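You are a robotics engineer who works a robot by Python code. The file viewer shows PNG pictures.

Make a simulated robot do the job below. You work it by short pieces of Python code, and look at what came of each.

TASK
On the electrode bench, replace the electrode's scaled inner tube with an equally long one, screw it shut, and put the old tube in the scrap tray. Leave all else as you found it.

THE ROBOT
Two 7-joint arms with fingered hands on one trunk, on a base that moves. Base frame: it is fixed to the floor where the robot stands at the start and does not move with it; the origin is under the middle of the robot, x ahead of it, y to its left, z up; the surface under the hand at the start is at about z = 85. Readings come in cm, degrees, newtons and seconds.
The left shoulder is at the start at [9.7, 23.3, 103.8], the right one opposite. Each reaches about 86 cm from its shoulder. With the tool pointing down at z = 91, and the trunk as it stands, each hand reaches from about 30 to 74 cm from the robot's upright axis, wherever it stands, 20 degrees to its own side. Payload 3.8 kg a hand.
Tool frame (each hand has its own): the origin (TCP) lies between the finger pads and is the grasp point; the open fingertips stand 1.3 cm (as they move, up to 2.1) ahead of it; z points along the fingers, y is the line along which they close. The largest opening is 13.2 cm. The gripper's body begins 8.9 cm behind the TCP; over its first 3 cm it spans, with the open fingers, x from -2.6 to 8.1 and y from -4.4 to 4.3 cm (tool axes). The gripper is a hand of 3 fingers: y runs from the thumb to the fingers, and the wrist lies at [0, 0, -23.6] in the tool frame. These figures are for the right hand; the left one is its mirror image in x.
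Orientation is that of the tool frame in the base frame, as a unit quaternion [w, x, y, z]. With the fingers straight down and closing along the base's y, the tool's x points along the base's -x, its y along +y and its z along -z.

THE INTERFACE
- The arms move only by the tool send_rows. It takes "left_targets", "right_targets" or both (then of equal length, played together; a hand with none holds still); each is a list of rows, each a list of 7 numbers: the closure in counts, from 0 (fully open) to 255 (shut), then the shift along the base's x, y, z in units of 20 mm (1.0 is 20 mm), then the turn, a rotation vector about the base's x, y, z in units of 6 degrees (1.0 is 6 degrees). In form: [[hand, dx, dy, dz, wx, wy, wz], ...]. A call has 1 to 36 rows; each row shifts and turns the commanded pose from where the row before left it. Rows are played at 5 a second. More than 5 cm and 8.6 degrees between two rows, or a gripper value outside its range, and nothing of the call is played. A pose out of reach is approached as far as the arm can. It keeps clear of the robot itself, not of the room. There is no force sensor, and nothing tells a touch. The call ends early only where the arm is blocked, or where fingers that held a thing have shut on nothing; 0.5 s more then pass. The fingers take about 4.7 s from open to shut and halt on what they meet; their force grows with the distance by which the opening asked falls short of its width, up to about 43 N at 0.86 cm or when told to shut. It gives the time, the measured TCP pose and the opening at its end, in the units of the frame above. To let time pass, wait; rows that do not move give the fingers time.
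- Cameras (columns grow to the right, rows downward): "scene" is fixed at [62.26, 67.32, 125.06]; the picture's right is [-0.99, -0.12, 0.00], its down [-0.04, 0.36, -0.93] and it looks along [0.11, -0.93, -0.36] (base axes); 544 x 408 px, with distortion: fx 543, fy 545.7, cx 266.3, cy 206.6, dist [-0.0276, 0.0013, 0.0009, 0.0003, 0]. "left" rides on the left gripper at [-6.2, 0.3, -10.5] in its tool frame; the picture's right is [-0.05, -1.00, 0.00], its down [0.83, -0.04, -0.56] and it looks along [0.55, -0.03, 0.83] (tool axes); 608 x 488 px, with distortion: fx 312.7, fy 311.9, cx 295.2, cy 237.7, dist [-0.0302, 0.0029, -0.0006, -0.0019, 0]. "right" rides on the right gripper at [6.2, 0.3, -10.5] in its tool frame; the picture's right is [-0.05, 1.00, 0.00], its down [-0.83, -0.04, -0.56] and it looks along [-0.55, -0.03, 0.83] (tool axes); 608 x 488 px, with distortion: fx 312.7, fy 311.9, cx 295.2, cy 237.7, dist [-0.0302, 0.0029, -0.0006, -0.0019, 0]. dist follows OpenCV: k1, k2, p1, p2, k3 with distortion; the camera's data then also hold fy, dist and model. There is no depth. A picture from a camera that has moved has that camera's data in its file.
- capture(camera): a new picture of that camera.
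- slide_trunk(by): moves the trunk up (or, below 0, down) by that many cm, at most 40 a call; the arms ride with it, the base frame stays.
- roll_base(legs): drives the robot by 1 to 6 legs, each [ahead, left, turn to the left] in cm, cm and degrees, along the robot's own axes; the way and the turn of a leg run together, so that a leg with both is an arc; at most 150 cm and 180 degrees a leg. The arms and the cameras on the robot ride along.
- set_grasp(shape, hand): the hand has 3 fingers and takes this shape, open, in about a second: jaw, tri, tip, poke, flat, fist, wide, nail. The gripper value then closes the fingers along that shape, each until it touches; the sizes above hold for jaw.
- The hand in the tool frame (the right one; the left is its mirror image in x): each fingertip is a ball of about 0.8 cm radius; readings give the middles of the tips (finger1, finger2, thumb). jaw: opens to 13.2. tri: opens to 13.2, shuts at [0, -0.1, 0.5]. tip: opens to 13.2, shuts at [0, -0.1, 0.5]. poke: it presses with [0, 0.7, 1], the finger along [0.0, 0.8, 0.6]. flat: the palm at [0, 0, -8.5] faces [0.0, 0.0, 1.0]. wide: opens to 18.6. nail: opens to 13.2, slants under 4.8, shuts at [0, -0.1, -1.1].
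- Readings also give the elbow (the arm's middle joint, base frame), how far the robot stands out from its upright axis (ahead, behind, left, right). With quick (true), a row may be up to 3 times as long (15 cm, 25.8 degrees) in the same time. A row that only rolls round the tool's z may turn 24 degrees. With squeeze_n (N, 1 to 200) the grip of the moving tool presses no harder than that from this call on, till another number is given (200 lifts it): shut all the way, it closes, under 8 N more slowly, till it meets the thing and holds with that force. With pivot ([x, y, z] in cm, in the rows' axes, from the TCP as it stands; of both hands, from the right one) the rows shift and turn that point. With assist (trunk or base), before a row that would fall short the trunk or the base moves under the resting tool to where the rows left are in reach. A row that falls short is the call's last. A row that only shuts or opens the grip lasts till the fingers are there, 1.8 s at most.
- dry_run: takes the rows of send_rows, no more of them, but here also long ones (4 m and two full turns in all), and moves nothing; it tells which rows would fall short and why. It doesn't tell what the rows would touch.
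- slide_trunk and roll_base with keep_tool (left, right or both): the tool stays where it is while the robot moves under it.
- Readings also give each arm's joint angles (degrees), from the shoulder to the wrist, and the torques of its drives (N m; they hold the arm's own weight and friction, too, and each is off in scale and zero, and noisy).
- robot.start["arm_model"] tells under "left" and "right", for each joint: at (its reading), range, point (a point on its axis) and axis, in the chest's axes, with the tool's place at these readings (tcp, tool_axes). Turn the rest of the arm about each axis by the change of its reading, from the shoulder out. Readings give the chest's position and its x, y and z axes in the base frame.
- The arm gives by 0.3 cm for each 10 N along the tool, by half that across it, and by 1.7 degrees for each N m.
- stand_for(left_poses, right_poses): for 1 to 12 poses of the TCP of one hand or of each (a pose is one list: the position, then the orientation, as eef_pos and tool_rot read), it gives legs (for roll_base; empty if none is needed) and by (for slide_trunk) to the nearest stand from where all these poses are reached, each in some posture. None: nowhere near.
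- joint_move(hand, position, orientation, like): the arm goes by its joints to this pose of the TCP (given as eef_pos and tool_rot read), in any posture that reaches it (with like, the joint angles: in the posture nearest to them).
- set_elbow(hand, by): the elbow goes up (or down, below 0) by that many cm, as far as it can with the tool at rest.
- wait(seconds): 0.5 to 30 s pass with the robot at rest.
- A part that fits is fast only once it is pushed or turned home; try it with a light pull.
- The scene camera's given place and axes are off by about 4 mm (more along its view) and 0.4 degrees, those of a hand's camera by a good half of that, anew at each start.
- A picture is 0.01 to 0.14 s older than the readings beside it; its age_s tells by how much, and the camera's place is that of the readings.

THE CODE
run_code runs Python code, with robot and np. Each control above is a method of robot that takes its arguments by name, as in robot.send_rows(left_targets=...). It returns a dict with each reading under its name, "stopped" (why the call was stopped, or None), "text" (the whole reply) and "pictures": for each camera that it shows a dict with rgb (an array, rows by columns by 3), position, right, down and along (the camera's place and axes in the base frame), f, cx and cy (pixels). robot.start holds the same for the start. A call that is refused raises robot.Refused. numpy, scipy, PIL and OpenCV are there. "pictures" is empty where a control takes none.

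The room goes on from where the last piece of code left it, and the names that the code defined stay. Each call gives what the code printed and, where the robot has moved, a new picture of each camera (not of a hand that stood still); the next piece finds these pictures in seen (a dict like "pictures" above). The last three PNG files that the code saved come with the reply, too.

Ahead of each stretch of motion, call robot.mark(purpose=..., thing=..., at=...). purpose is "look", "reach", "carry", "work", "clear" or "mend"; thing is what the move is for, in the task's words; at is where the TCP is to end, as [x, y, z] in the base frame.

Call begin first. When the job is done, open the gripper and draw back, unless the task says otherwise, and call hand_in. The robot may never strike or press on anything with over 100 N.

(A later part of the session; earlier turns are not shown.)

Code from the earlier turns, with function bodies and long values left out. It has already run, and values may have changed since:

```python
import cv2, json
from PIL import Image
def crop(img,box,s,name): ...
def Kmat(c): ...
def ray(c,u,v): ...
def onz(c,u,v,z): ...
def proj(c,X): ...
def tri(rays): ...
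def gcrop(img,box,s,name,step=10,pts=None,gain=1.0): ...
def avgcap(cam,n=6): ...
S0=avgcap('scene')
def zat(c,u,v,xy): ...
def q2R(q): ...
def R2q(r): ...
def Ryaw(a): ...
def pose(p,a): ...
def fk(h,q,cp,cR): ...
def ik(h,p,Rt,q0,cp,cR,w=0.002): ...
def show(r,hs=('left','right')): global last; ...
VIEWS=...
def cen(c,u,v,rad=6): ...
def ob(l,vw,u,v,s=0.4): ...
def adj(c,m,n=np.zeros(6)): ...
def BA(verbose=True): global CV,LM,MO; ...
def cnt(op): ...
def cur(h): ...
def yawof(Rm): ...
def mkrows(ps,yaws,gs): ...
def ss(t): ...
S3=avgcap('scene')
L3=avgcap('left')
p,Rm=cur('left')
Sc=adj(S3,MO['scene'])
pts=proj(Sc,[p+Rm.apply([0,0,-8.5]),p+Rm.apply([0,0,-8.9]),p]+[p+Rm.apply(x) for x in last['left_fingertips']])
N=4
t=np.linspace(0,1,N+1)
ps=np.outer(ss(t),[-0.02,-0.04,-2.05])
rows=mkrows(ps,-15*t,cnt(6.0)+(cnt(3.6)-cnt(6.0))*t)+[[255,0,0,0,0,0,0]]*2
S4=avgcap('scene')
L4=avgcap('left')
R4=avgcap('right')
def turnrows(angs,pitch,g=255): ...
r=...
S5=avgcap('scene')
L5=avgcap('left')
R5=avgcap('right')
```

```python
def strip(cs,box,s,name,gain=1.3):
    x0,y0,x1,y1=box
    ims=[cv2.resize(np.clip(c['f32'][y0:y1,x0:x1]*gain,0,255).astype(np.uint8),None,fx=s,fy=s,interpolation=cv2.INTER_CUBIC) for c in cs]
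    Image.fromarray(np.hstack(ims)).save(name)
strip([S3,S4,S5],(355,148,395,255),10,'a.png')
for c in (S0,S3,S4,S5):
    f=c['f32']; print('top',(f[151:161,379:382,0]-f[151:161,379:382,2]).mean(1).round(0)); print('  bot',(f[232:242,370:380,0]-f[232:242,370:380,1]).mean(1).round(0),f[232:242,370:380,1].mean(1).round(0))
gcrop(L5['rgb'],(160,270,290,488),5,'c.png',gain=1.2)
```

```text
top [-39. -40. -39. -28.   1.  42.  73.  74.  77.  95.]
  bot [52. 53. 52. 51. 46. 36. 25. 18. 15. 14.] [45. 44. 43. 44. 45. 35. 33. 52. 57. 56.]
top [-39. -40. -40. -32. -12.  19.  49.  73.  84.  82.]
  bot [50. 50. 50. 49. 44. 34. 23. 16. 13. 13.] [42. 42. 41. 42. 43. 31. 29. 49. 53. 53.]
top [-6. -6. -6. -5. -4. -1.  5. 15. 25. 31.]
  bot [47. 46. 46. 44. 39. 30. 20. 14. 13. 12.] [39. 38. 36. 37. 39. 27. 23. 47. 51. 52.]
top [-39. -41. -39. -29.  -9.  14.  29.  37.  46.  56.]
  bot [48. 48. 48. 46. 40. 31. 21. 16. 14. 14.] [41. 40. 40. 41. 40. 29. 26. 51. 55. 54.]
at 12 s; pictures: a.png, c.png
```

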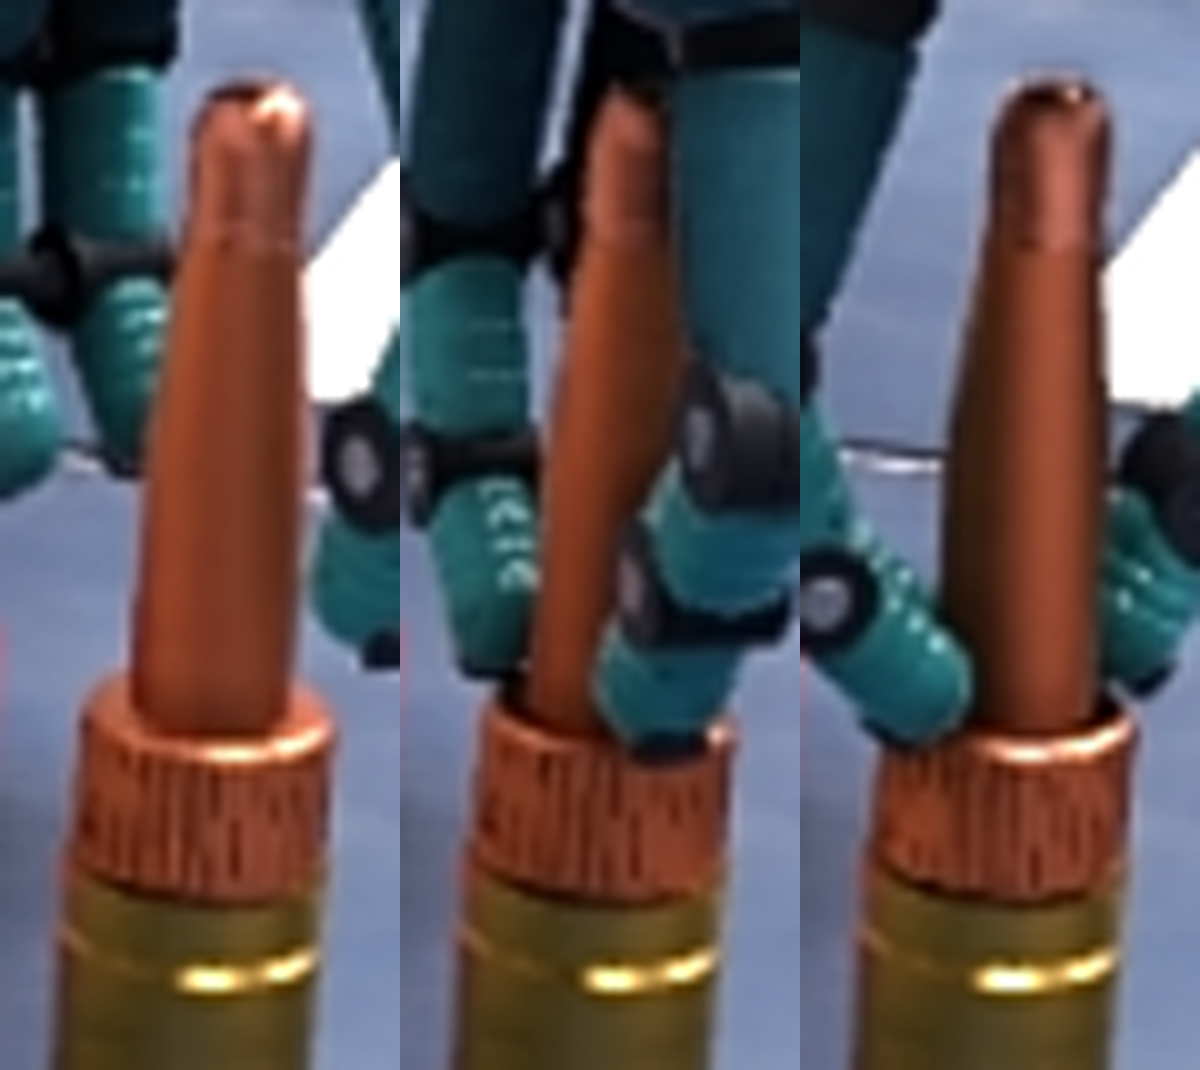

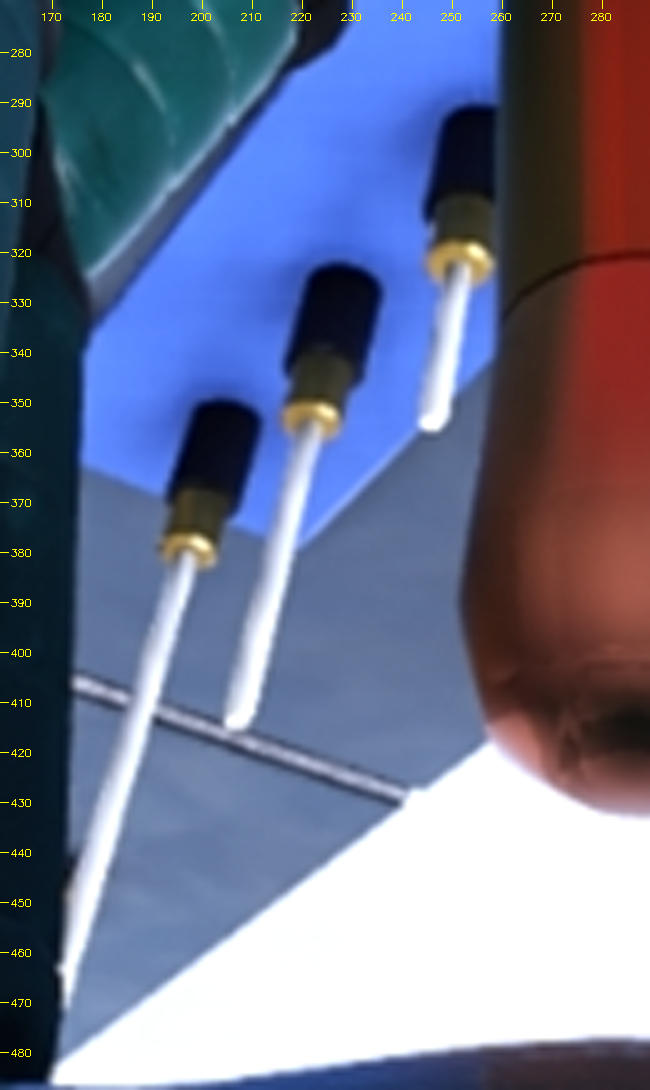

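```python
r=robot.send_rows(left_targets=turnrows([8,8.5],0.25));show(r,['left'])
S6=avgcap('scene'); L6=avgcap('left'); R6=avgcap('right'); st6=r
strip([L4,L5,L6],(262,140,338,200),6,'a.png',gain=1.6)
strip([R4,R5,R6],(510,135,570,195),7,'b.png',gain=2.2)
strip([S4,S5,S6],(355,205,395,255),10,'c.png')
```

```text
t 13.4 stopped: None
left [55.54, -2.37, 98.57] yaw -58.4 ztilt [0.95 0.52] open 1.64 tips [[-1.25, 1.29, 0.61], [1.19, 1.62, 0.62], [0.02, -1.69, 0.35]]
   q [111.0, 36.0, -70.7, 101.6, -82.4, 93.3, -58.5] tau [15.33, 4.05, 5.8, 1.57, 1.23, 0.31, 0.23] elbow [52.07, 27.08, 120.29]
base [14.13, 0.23, -0.2] chest [15.84, -0.07, 114.21] [0.9536, -0.0012, -0.301] [-43.8, 4.4]
at 13 s; pictures: scene, left, a.png, b.png, c.png
```

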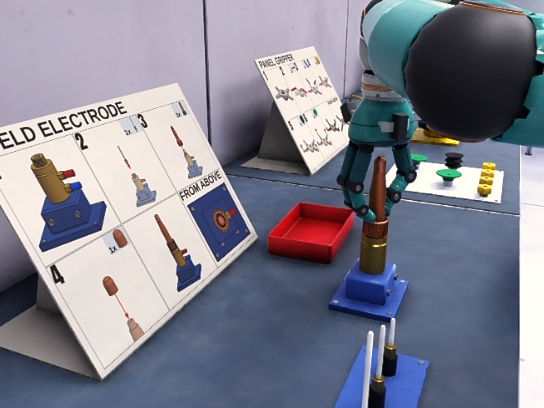

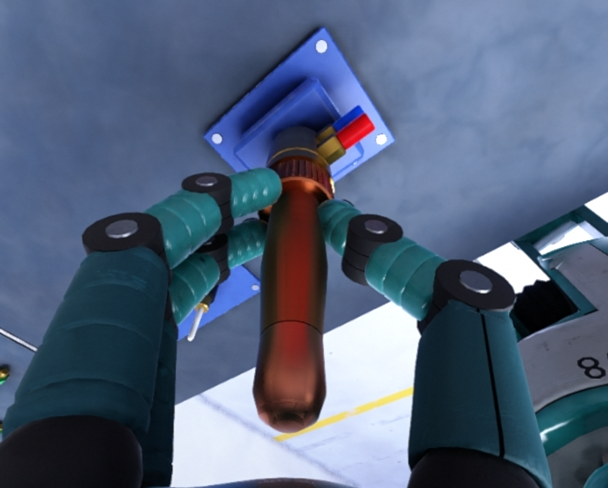

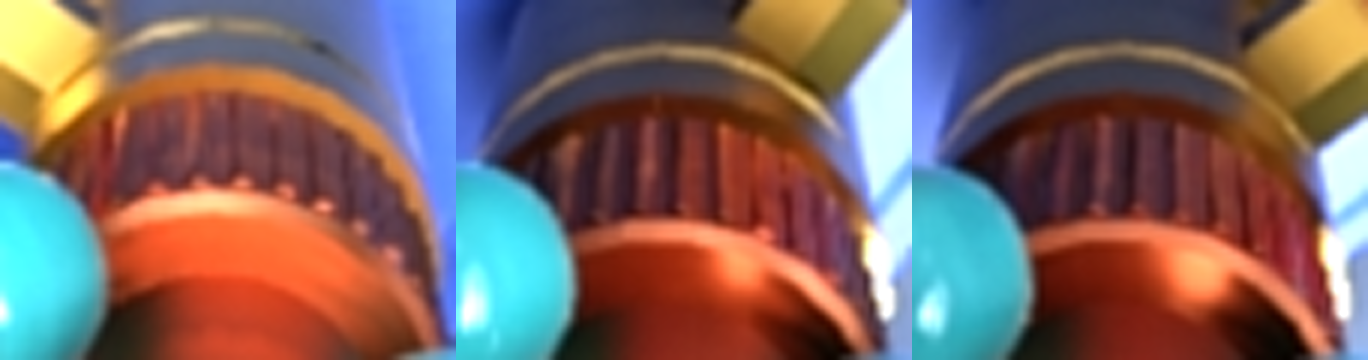

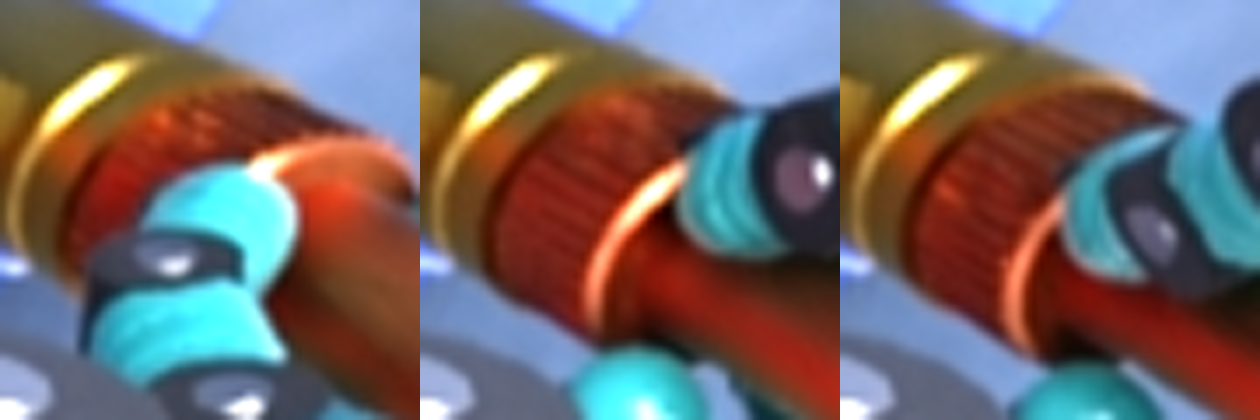

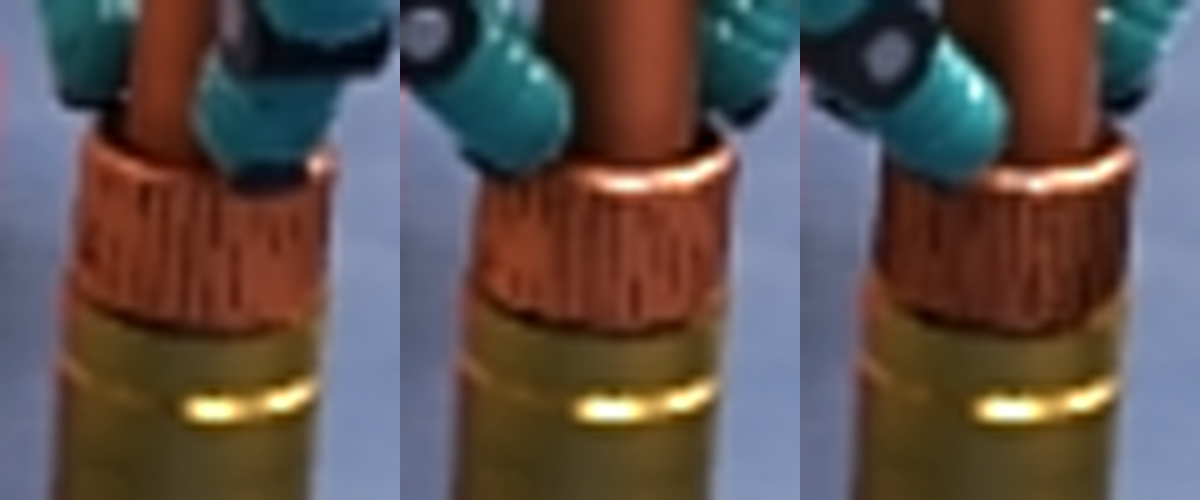

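```python
r=robot.send_rows(left_targets=turnrows([12,22,23,23,23,23,23,23,22,18,11.5],0.2));show(r,['left'])
S7=avgcap('scene'); L7=avgcap('left'); R7=avgcap('right'); st7=r
strip([L4,L6,L7],(262,140,338,200),6,'a.png',gain=1.6)
strip([R4,R6,R7],(510,135,570,195),7,'b.png',gain=2.2)
strip([S4,S6,S7],(355,148,395,255),10,'c.png')
for c in (S4,S6,S7):
    f=c['f32']; print('  bot',(f[230:242,370:380,0]-f[230:242,370:380,1]).mean(1).round(0),f[230:242,370:380,1].mean(1).round(0))
```

```text
t 16.0 stopped: None
left [54.95, -2.15, 98.59] yaw 164.8 ztilt [-0.33 -0.77] open 1.64 tips [[-1.25, 1.29, 0.61], [1.19, 1.62, 0.62], [0.02, -1.69, 0.35]]
   q [122.3, 39.6, -84.7, 102.5, -72.3, 80.5, 161.9] tau [17.76, 5.14, 5.09, -2.48, -1.8, -0.46, 0.05] elbow [50.88, 27.62, 126.0]
base [14.13, 0.23, -0.2] chest [15.76, -0.02, 114.19] [0.9526, -0.0015, -0.3042] [-43.8, 4.4]
  bot [47. 47. 47. 46. 46. 44. 39. 30. 20. 14. 13. 12.] [38. 38. 39. 38. 36. 37. 39. 27. 23. 47. 51. 52.]
  bot [40. 39. 39. 38. 37. 36. 33. 26. 19. 15. 13. 13.] [34. 32. 31. 30. 30. 30. 32. 24. 25. 50. 54. 54.]
  bot [42. 43. 44. 45. 45. 42. 34. 21. 14. 13. 14. 14.] [33. 34. 33. 36. 37. 40. 37.  6. 23. 54. 56. 55.]
at 16 s; pictures: scene, left, a.png, b.png, c.png
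```

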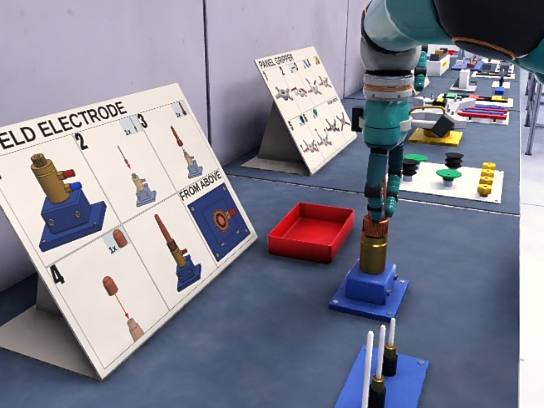

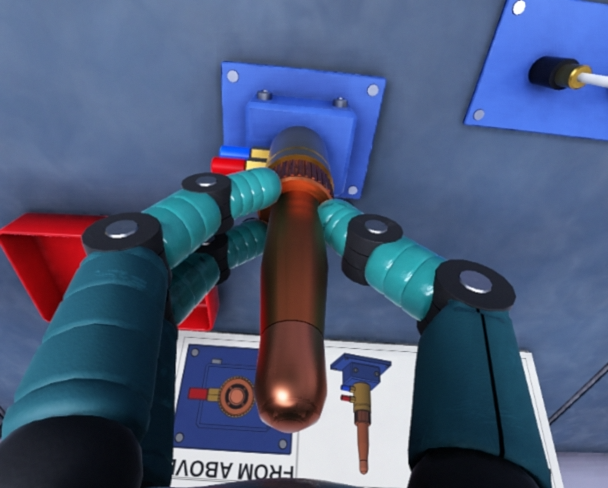

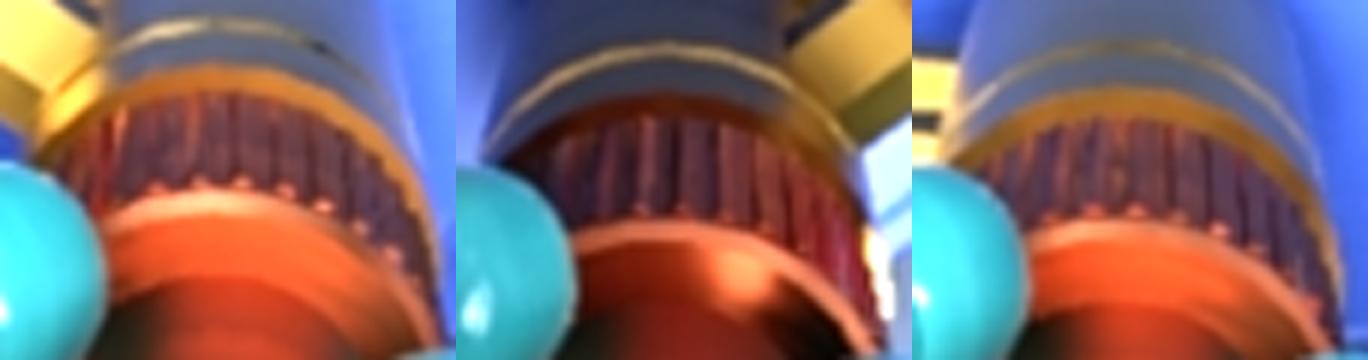

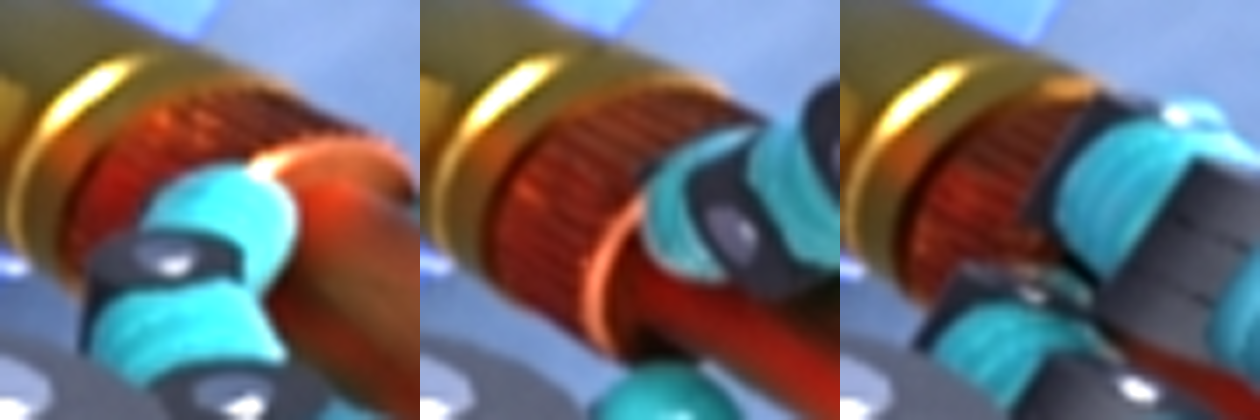

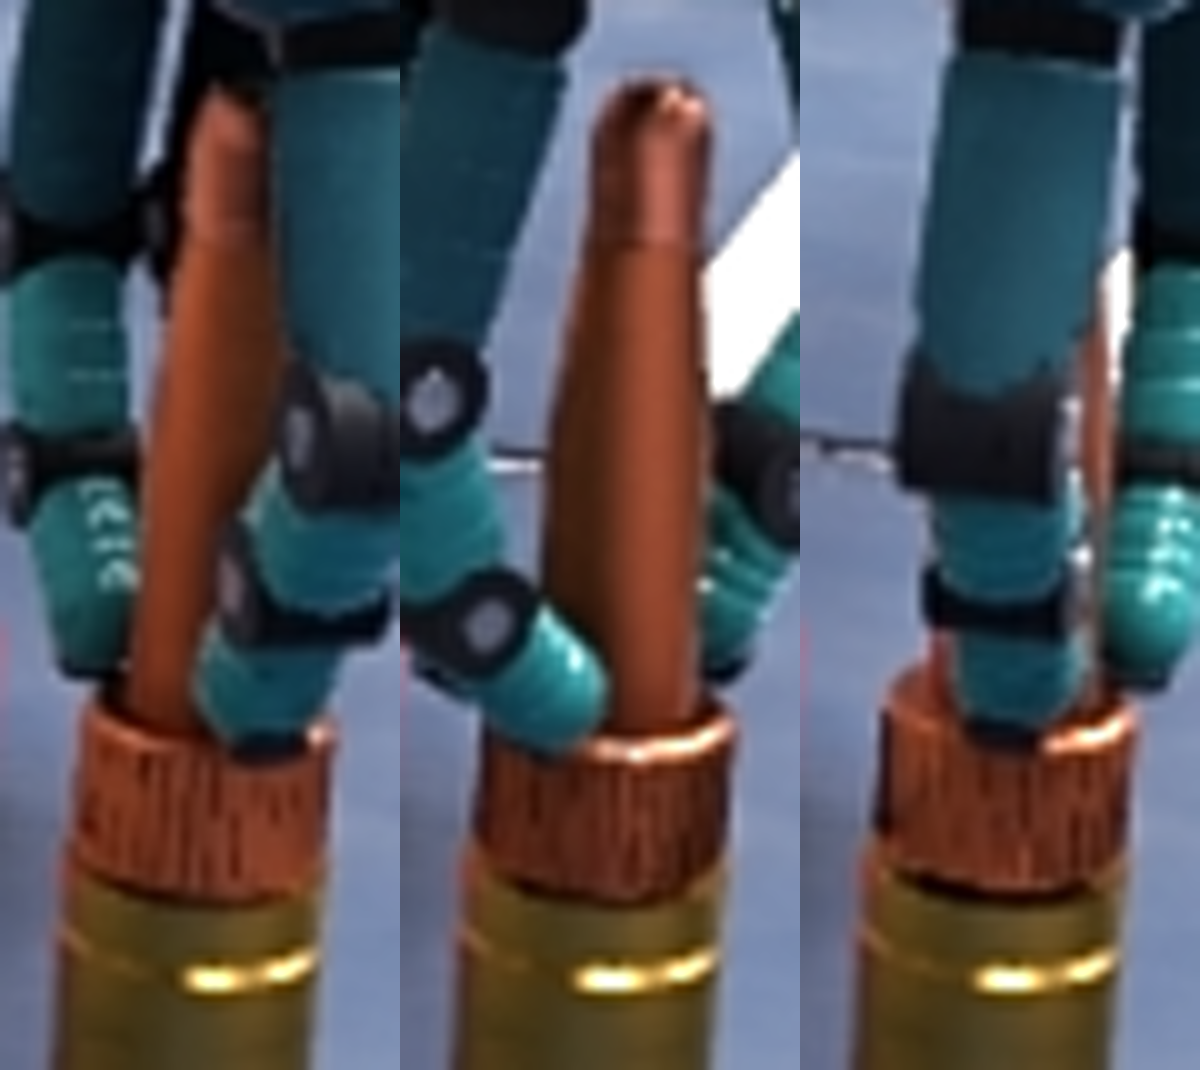

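```python
r=robot.send_rows(left_targets=[[255,0,0,0.15,0,0,0]]);show(r,['left'])
S8=avgcap('scene')
def nutbot(c):
    f=c['f32']; print('  bot',(f[226:242,370:380,0]-f[226:242,370:380,1]).mean(1).round(0),f[226:242,370:380,1].mean(1).round(0))
nutbot(S7);nutbot(S8)
```

```text
t 16.3 stopped: None
left [54.95, -2.14, 98.6] yaw 164.8 ztilt [-0.33 -0.77] open 1.64 tips [[-1.25, 1.29, 0.61], [1.19, 1.62, 0.62], [0.02, -1.69, 0.35]]
   q [122.4, 39.7, -84.7, 102.6, -72.3, 80.5, 162.0] tau [18.54, 6.06, 6.71, -2.56, -1.66, -0.08, 0.2] elbow [50.88, 27.62, 126.0]
base [14.13, 0.23, -0.2] chest [15.8, -0.04, 114.18] [0.9524, -0.0014, -0.3048] [-43.8, 4.4]
  bot [40. 41. 42. 42. 42. 43. 44. 45. 45. 42. 34. 21. 14. 13. 14. 14.] [30. 32. 34. 33. 33. 34. 33. 36. 37. 40. 37.  6. 23. 54. 56. 55.]
  bot [39. 40. 41. 41. 41. 41. 42. 44. 44. 41. 33. 22. 15. 13. 14. 14.] [30. 31. 33. 33. 32. 33. 34. 35. 36. 39. 36.  7. 24. 54. 56. 55.]
at 16 s; pictures: scene
```

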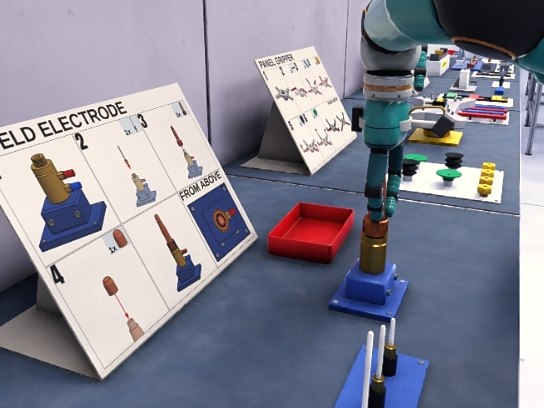

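```python
GO=cnt(3.8)
back=[-12,-22]+[-23.8]*11+[-22,-12.2]
print(sum(back))
rows=[[GO,0,0,-0.05,0,0,0]]+turnrows(back,0.15,GO)
r=robot.send_rows(left_targets=rows);show(r,['left'])
S9=avgcap('scene'); L9=avgcap('left');st9=r
r=robot.send_rows(left_targets=[[255,0,0,0,0,0,0]]);show(r,['left'])
```

```text
-330.0
t 19.9 stopped: None
left [55.15, -2.28, 98.79] yaw -165.2 ztilt [ 0.26 -0.2 ] open 3.65 tips [[-1.23, 2.72, 0.47], [1.18, 2.7, 0.54], [0.01, -2.8, 0.43]]
   q [107.3, 35.0, -65.4, 101.7, -84.5, 97.4, -164.7] tau [16.02, 3.26, 5.89, 1.12, -0.09, -0.1, 0.11] elbow [52.49, 27.14, 117.89]
base [14.13, 0.24, -0.2] chest [15.86, 0.04, 114.14] [0.9527, -0.0013, -0.3038] [-43.8, 4.4]
t 21.6 stopped: None
left [55.27, -2.36, 98.57] yaw -164.8 ztilt [ 0.11 -0.8 ] open 1.68 tips [[-1.21, 1.39, 0.56], [1.18, 1.36, 0.62], [-0.02, -1.92, 0.35]]
   q [107.2, 35.2, -65.3, 102.0, -84.6, 97.0, -164.4] tau [15.69, 4.62, 4.99, 1.65, -0.25, 0.46, 0.07] elbow [52.75, 27.59, 118.05]
base [14.13, 0.23, -0.2] chest [15.85, 0.03, 114.14] [0.9528, -0.0013, -0.3038] [-43.8, 4.4]
at 22 s; pictures: scene, left
```

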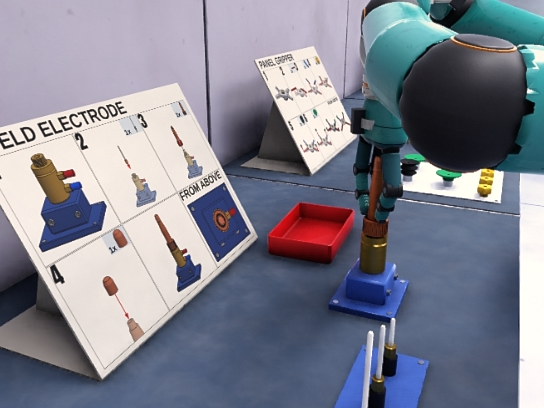

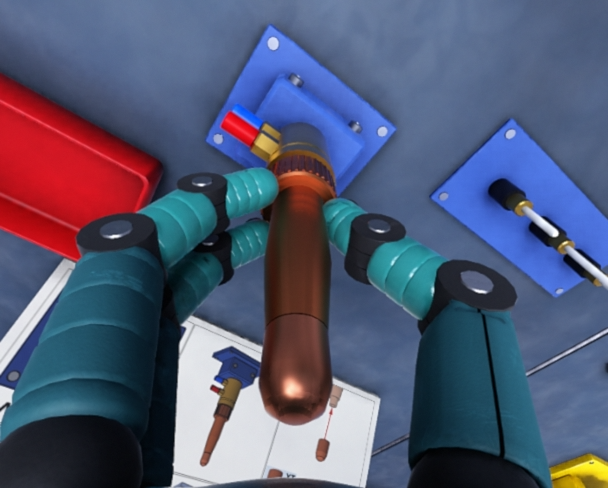

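```python
fwd=[-a for a in back]
r=robot.send_rows(left_targets=turnrows(fwd,0.2));show(r,['left'])
S10=avgcap('scene'); L10=avgcap('left'); R10=avgcap('right'); st10=r
nutbot(S7);nutbot(S10)
strip([R4,R7,R10],(510,135,570,195),7,'b.png',gain=2.2)
strip([S4,S7,S10],(355,148,395,255),10,'c.png')
```

```text
t 25.1 stopped: None
left [55.09, -2.13, 98.87] yaw 165.1 ztilt [-0.91 -0.8 ] open 1.66 tips [[-1.17, 1.45, 0.6], [1.2, 1.56, 0.56], [-0.02, -1.69, 0.34]]
   q [121.9, 39.5, -84.4, 101.9, -72.0, 80.9, 161.6] tau [17.15, 5.03, 5.02, -1.13, -1.56, -0.15, 0.19] elbow [51.03, 27.14, 125.73]
base [14.13, 0.23, -0.2] chest [15.82, -0.04, 114.3] [0.9536, -0.0014, -0.301] [-43.8, 4.4]
  bot [40. 41. 42. 42. 42. 43. 44. 45. 45. 42. 34. 21. 14. 13. 14. 14.] [30. 32. 34. 33. 33. 34. 33. 36. 37. 40. 37.  6. 23. 54. 56. 55.]
  bot [45. 46. 46. 46. 46. 46. 47. 47. 43. 33. 21. 13. 11. 12. 13. 13.] [38. 37. 38. 39. 38. 38. 38. 40. 45. 39. 11.  3. 25. 53. 56. 55.]
at 25 s; pictures: scene, left, b.png, c.png
```

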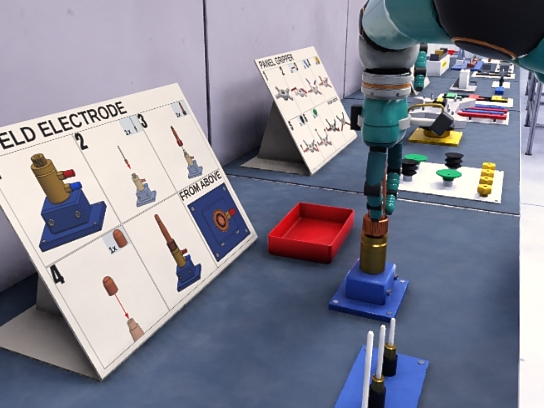

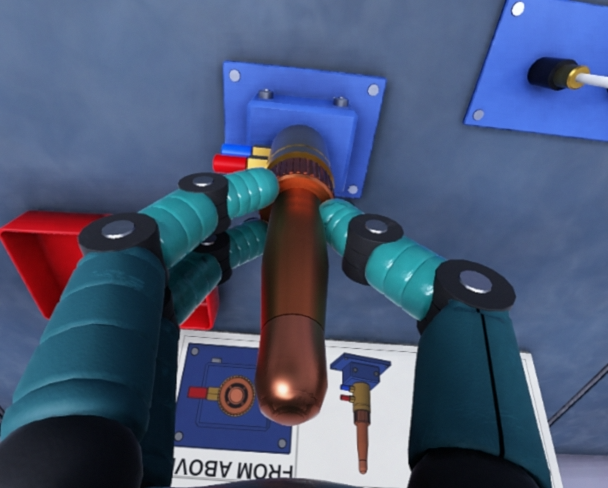

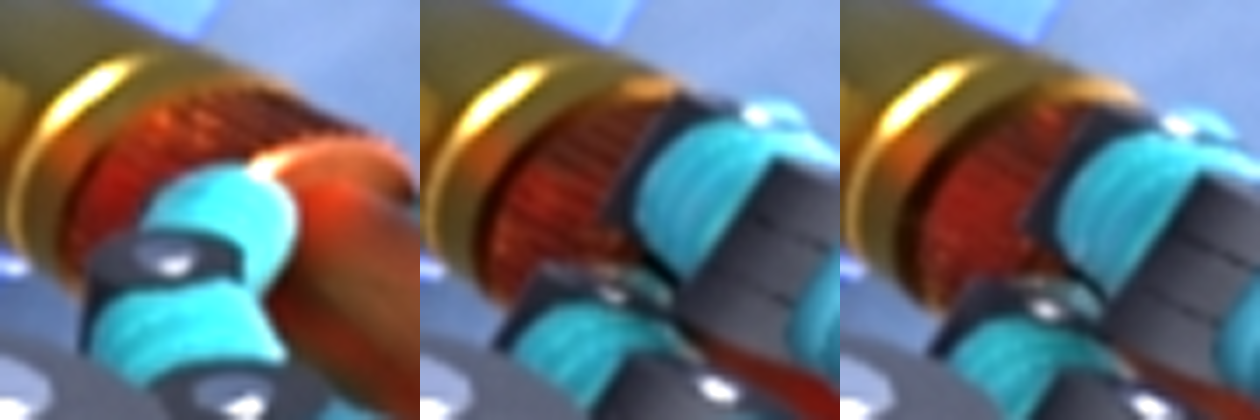

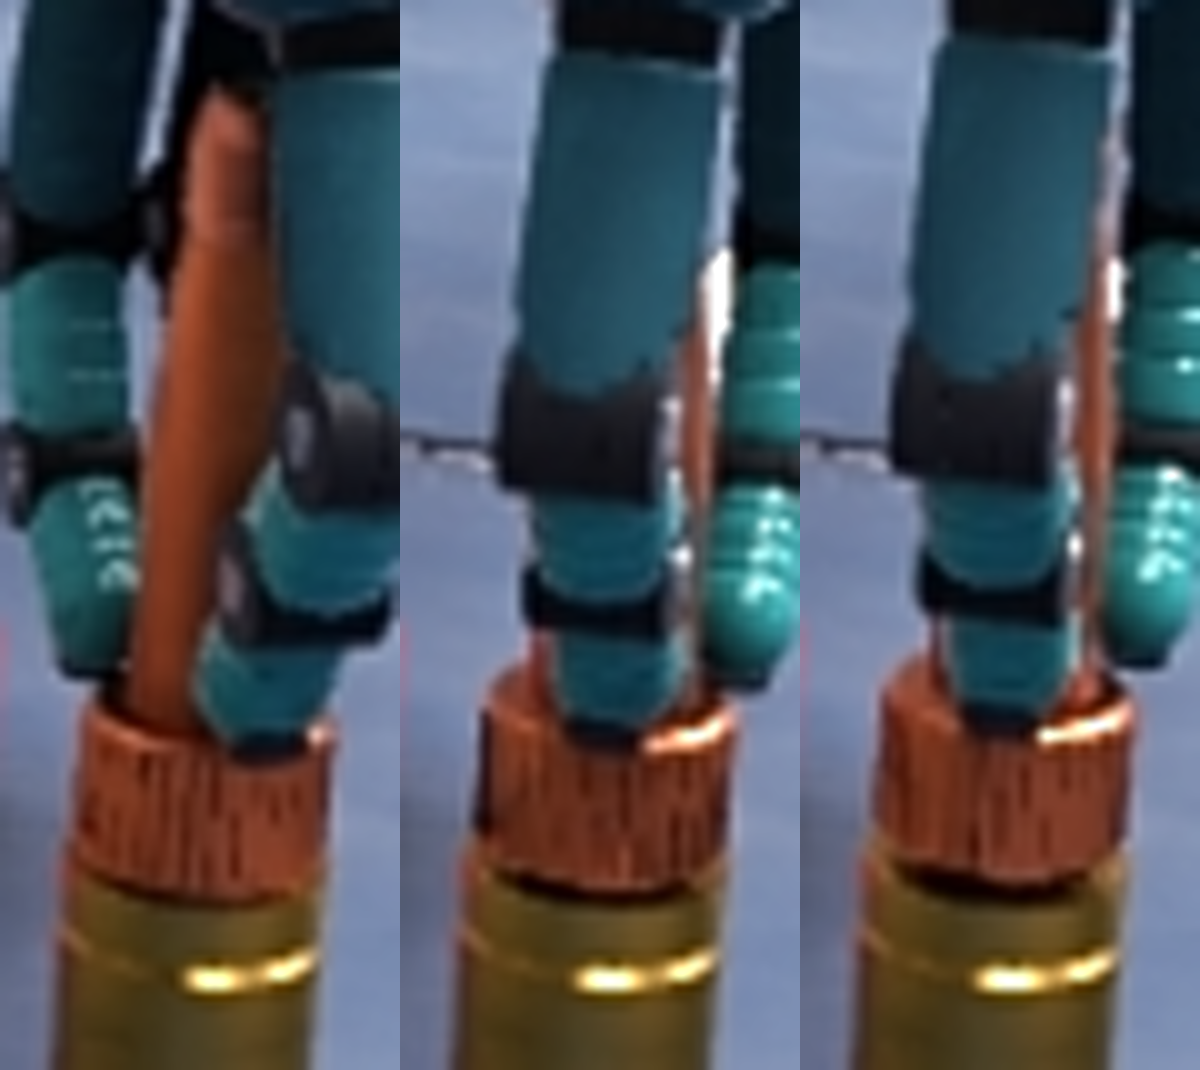

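```python
r=robot.send_rows(left_targets=[[255,0,0,0.15,0,0,0]]);show(r,['left'])
S11=avgcap('scene');nutbot(S10);nutbot(S11)
```

```text
t 25.4 stopped: None
left [55.09, -2.13, 98.88] yaw 164.9 ztilt [-0.92 -0.8 ] open 1.65 tips [[-1.17, 1.45, 0.6], [1.2, 1.56, 0.56], [-0.02, -1.69, 0.34]]
   q [122.0, 39.5, -84.3, 101.9, -72.0, 80.9, 161.6] tau [18.27, 6.2, 6.3, -1.94, -1.27, 0.21, 0.23] elbow [51.03, 27.14, 125.73]
base [14.13, 0.23, -0.2] chest [15.85, -0.04, 114.3] [0.9535, -0.0014, -0.3014] [-43.8, 4.4]
  bot [45. 46. 46. 46. 46. 46. 47. 47. 43. 33. 21. 13. 11. 12. 13. 13.] [38. 37. 38. 39. 38. 38. 38. 40. 45. 39. 11.  3. 25. 53. 56. 55.]
  bot [45. 46. 46. 46. 46. 46. 46. 46. 43. 34. 21. 13. 11. 12. 13. 13.] [37. 37. 39. 39. 37. 37. 37. 40. 45. 40. 11.  3. 25. 53. 56. 55.]
at 25 s; pictures: scene
```

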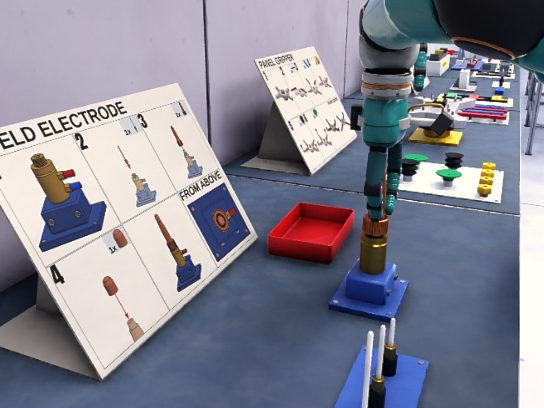

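```python
rows=[[GO,0.03,0.04,-0.15,0,0,0]]+turnrows(back,0.15,GO)+[[255,0,0,0,0,0,0]]
r=robot.send_rows(left_targets=rows);show(r,['left'])
S12=avgcap('scene'); L12=avgcap('left');st12=r
r=robot.send_rows(left_targets=turnrows([12,22,23,23,22,13],0.9));show(r,['left'])
S13=avgcap('scene'); L13=avgcap('left');st13=r
nutbot(S11);nutbot(S12);nutbot(S13)
strip([S11,S12,S13],(355,148,395,255),10,'c.png')
```

```text
t 31.2 stopped: None
left [55.41, -2.38, 98.73] yaw -164.8 ztilt [ 0.25 -1.01] open 1.65 tips [[-1.17, 1.45, 0.6], [1.19, 1.44, 0.45], [-0.04, -1.82, 0.26]]
   q [107.0, 35.4, -64.7, 102.1, -84.8, 97.2, -164.7] tau [14.45, 4.28, 4.24, 1.94, 0.35, 0.67, 0.21] elbow [52.51, 27.63, 117.68]
base [14.14, 0.24, -0.2] chest [15.94, 0.07, 114.28] [0.9522, -0.0012, -0.3056] [-43.8, 4.4]
t 32.8 stopped: None
left [55.27, -1.91, 98.85] yaw -50.0 ztilt [0.75 0.53] open 1.64 tips [[-1.17, 1.45, 0.6], [1.19, 1.44, 0.45], [-0.04, -1.82, 0.26]]
   q [111.3, 36.7, -70.5, 102.1, -81.8, 93.6, -50.0] tau [16.66, 2.64, 7.29, 1.32, 0.52, -1.41, 0.18] elbow [52.15, 27.64, 120.64]
base [14.13, 0.24, -0.2] chest [15.87, 0.07, 114.28] [0.9534, -0.0013, -0.3018] [-43.8, 4.4]
  bot [45. 46. 46. 46. 46. 46. 46. 46. 43. 34. 21. 13. 11. 12. 13. 13.] [37. 37. 39. 39. 37. 37. 37. 40. 45. 40. 11.  3. 25. 53. 56. 55.]
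  bot [45. 47. 48. 49. 50. 50. 50. 50. 45. 34. 20. 11. 10. 11. 12. 13.] [38. 39. 41. 43. 42. 42. 42. 42. 45. 39.  8.  4. 24. 51. 54. 52.]
  bot [35. 36. 37. 38. 39. 39. 40. 39. 34. 26. 18. 13. 12. 12. 13. 13.] [29. 32. 33. 34. 34. 35. 37. 39. 41. 20. 14. 10. 27. 52. 54. 54.]
at 33 s; pictures: scene, left, c.png
```

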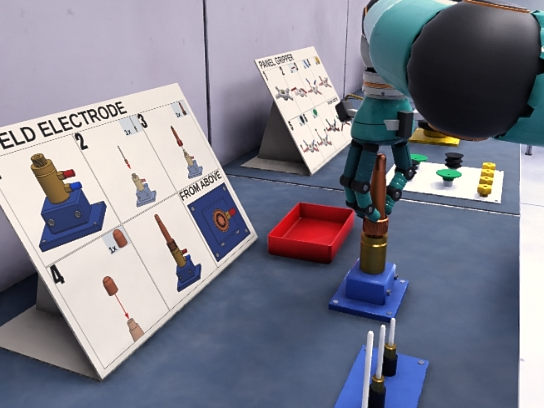

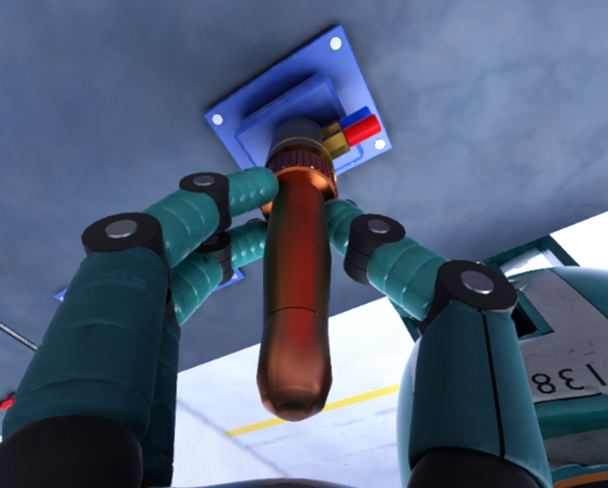

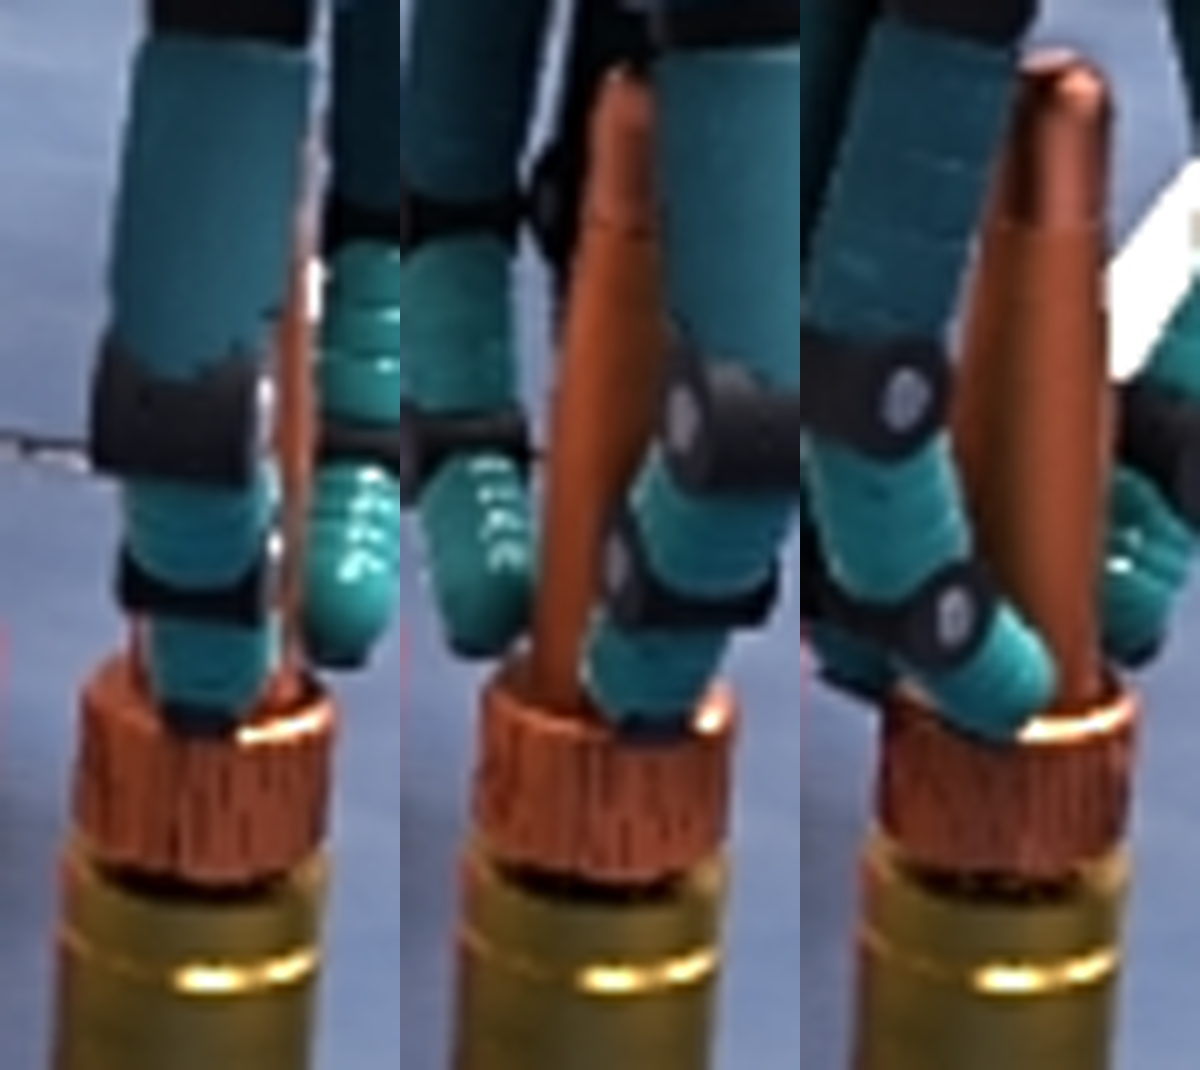

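```python
r=robot.send_rows(left_targets=turnrows([12,22,23,23,23,23,23,23,22,21],0.2));show(r,['left'])
S14=avgcap('scene'); L14=avgcap('left');st14=r
nutbot(S13);nutbot(S14)
strip([S11,S13,S14],(355,148,395,255),10,'c.png')
```

```text
t 35.1 stopped: None
left [55.41, -2.29, 98.94] yaw 165.1 ztilt [-0.36 -0.99] open 1.63 tips [[-1.15, 1.45, 0.74], [1.19, 1.44, 0.45], [-0.04, -1.82, 0.26]]
   q [123.2, 39.8, -85.2, 102.1, -71.7, 80.0, 161.5] tau [17.43, 5.98, 5.64, 0.13, -0.16, 1.24, 0.2] elbow [50.85, 27.49, 126.32]
base [14.14, 0.23, -0.2] chest [15.88, -0.08, 114.11] [0.9518, -0.0012, -0.3066] [-43.8, 4.4]
  bot [35. 36. 37. 38. 39. 39. 40. 39. 34. 26. 18. 13. 12. 12. 13. 13.] [29. 32. 33. 34. 34. 35. 37. 39. 41. 20. 14. 10. 27. 52. 54. 54.]
  bot [38. 38. 39. 39. 40. 40. 40. 38. 31. 22. 17. 15. 15. 14. 14. 13.] [31. 32. 34. 34. 34. 34. 36. 39. 35.  7. 12. 19. 32. 53. 55. 55.]
at 35 s; pictures: scene, left, c.png
```

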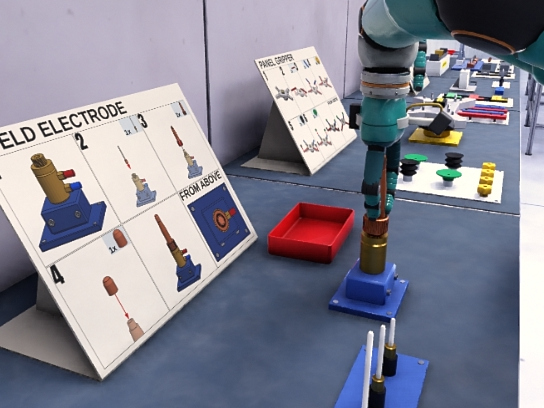

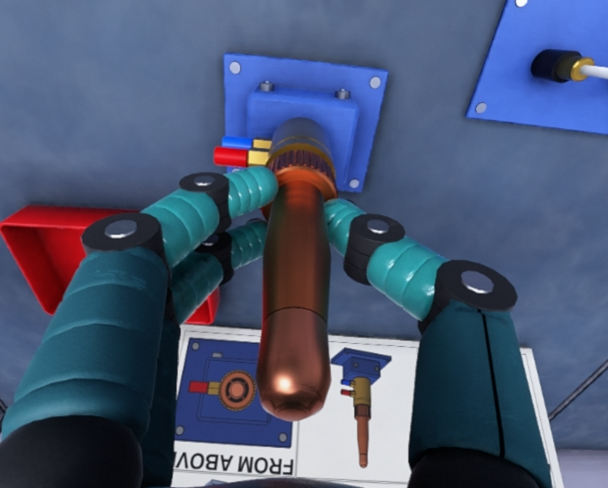

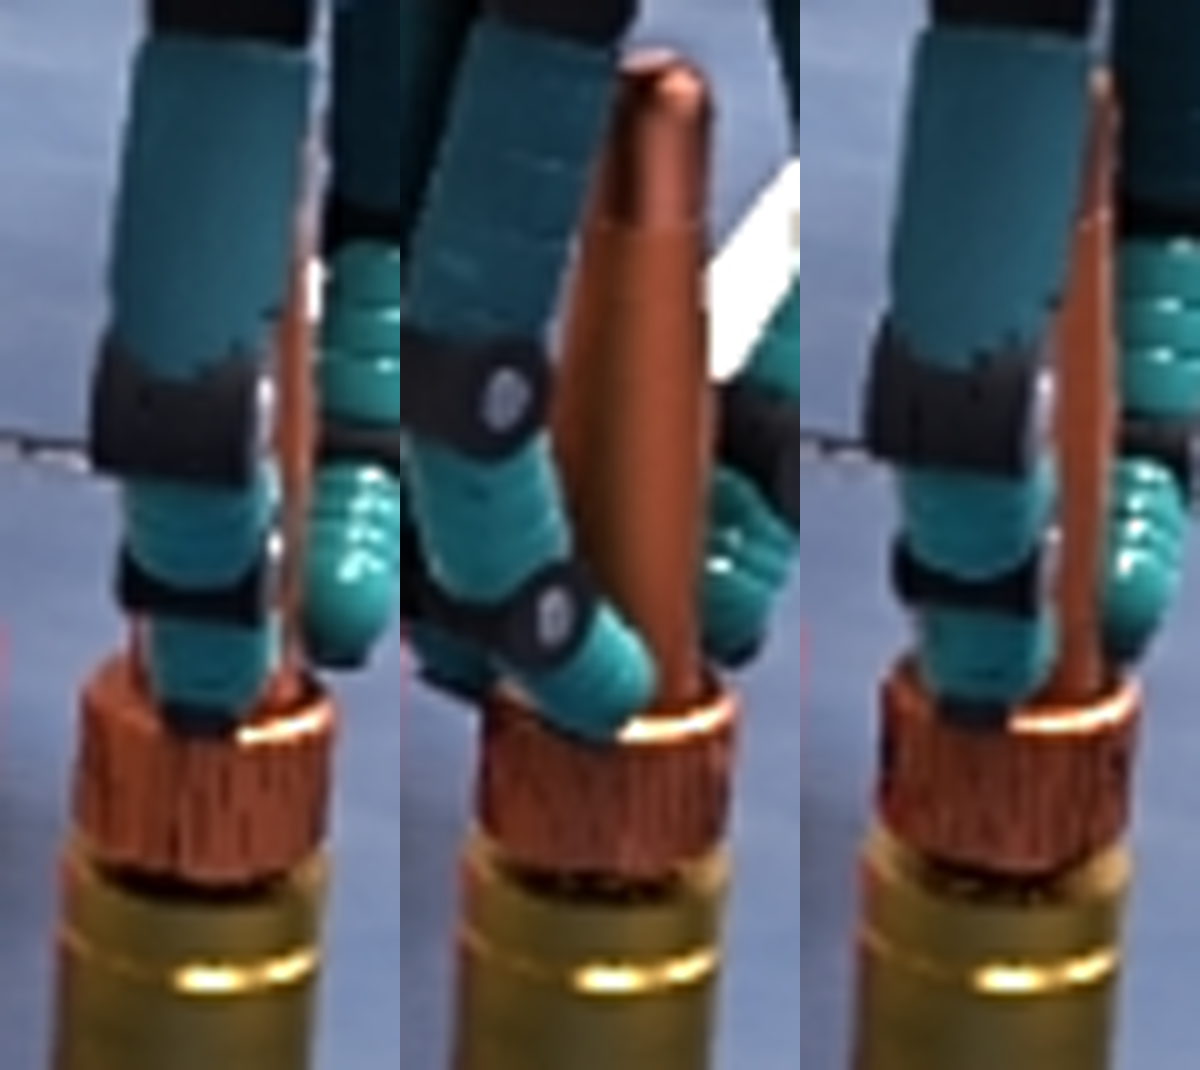

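```python
rows=[[GO,0,0,-0.08,0,0,0]]+turnrows(back,0.15,GO)
r=robot.send_rows(left_targets=rows);show(r,['left'])
L15a=avgcap('left');st15a=r
r=robot.send_rows(left_targets=[[255,0,0,0,0,0,0]],squeeze_n=25);show(r,['left'])
S15=avgcap('scene'); L15=avgcap('left');st15=r
r=robot.send_rows(left_targets=turnrows([12,22,23,23,23,20,12],0.8));show(r,['left'])
S16=avgcap('scene'); L16=avgcap('left');st16=r
nutbot(S14);nutbot(S15);nutbot(S16)
strip([S14,S15,S16],(355,148,395,255),10,'c.png')
```

```text
t 38.8 stopped: None
left [55.28, -2.21, 98.79] yaw -164.9 ztilt [ 0.03 -0.23] open 3.66 tips [[-1.21, 2.82, 0.58], [1.22, 2.75, 0.63], [-0.02, -2.77, 0.36]]
   q [106.8, 35.0, -64.8, 101.5, -84.7, 97.9, -164.9] tau [16.78, 3.2, 5.21, 1.88, -0.01, -0.12, 0.13] elbow [52.18, 27.66, 117.92]
base [14.13, 0.23, -0.2] chest [15.83, 0.03, 114.25] [0.9536, -0.0013, -0.3012] [-43.8, 4.4]
t 40.4 stopped: None
left [55.34, -2.31, 98.93] yaw -164.9 ztilt [ 0.19 -0.55] open 1.2 tips [[-1.23, 1.44, 0.74], [1.15, 1.39, 0.59], [0.03, -1.86, 0.4]]
   q [106.9, 35.0, -64.7, 101.6, -84.7, 97.7, -164.7] tau [14.39, 4.15, 4.96, 1.57, -0.02, 0.27, 0.08] elbow [52.18, 27.66, 117.92]
base [14.13, 0.23, -0.2] chest [15.82, 0.02, 114.25] [0.9536, -0.0013, -0.3011] [-43.8, 4.4]
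t 42.2 stopped: None
left [55.29, -2.04, 99.11] yaw -29.7 ztilt [0.43 0.72] open 1.21 tips [[-1.22, 1.34, 0.67], [1.16, 1.46, 0.59], [-0.03, -1.77, 0.37]]
   q [112.0, 36.6, -71.0, 101.5, -80.9, 93.5, -30.1] tau [16.82, 2.46, 6.13, 0.43, -0.25, -1.4, 0.12] elbow [52.03, 27.17, 120.73]
base [14.13, 0.24, -0.2] chest [15.84, 0.08, 114.2] [0.9531, -0.0013, -0.3027] [-43.8, 4.4]
  bot [38. 38. 39. 39. 40. 40. 40. 38. 31. 22. 17. 15. 15. 14. 14. 13.] [31. 32. 34. 34. 34. 34. 36. 39. 35.  7. 12. 19. 32. 53. 55. 55.]
  bot [37. 38. 38. 39. 39. 39. 38. 35. 28. 20. 15. 13. 13. 13. 13. 12.] [33. 33. 33. 33. 34. 34. 34. 37. 32.  7.  8. 12. 27. 51. 54. 53.]
  bot [35. 36. 37. 38. 39. 39. 38. 34. 25. 18. 16. 16. 15. 14. 13. 13.] [28. 27. 29. 31. 32. 31. 32. 38. 17.  3. 13. 19. 31. 52. 54. 54.]
at 42 s; pictures: scene, left, c.png
```

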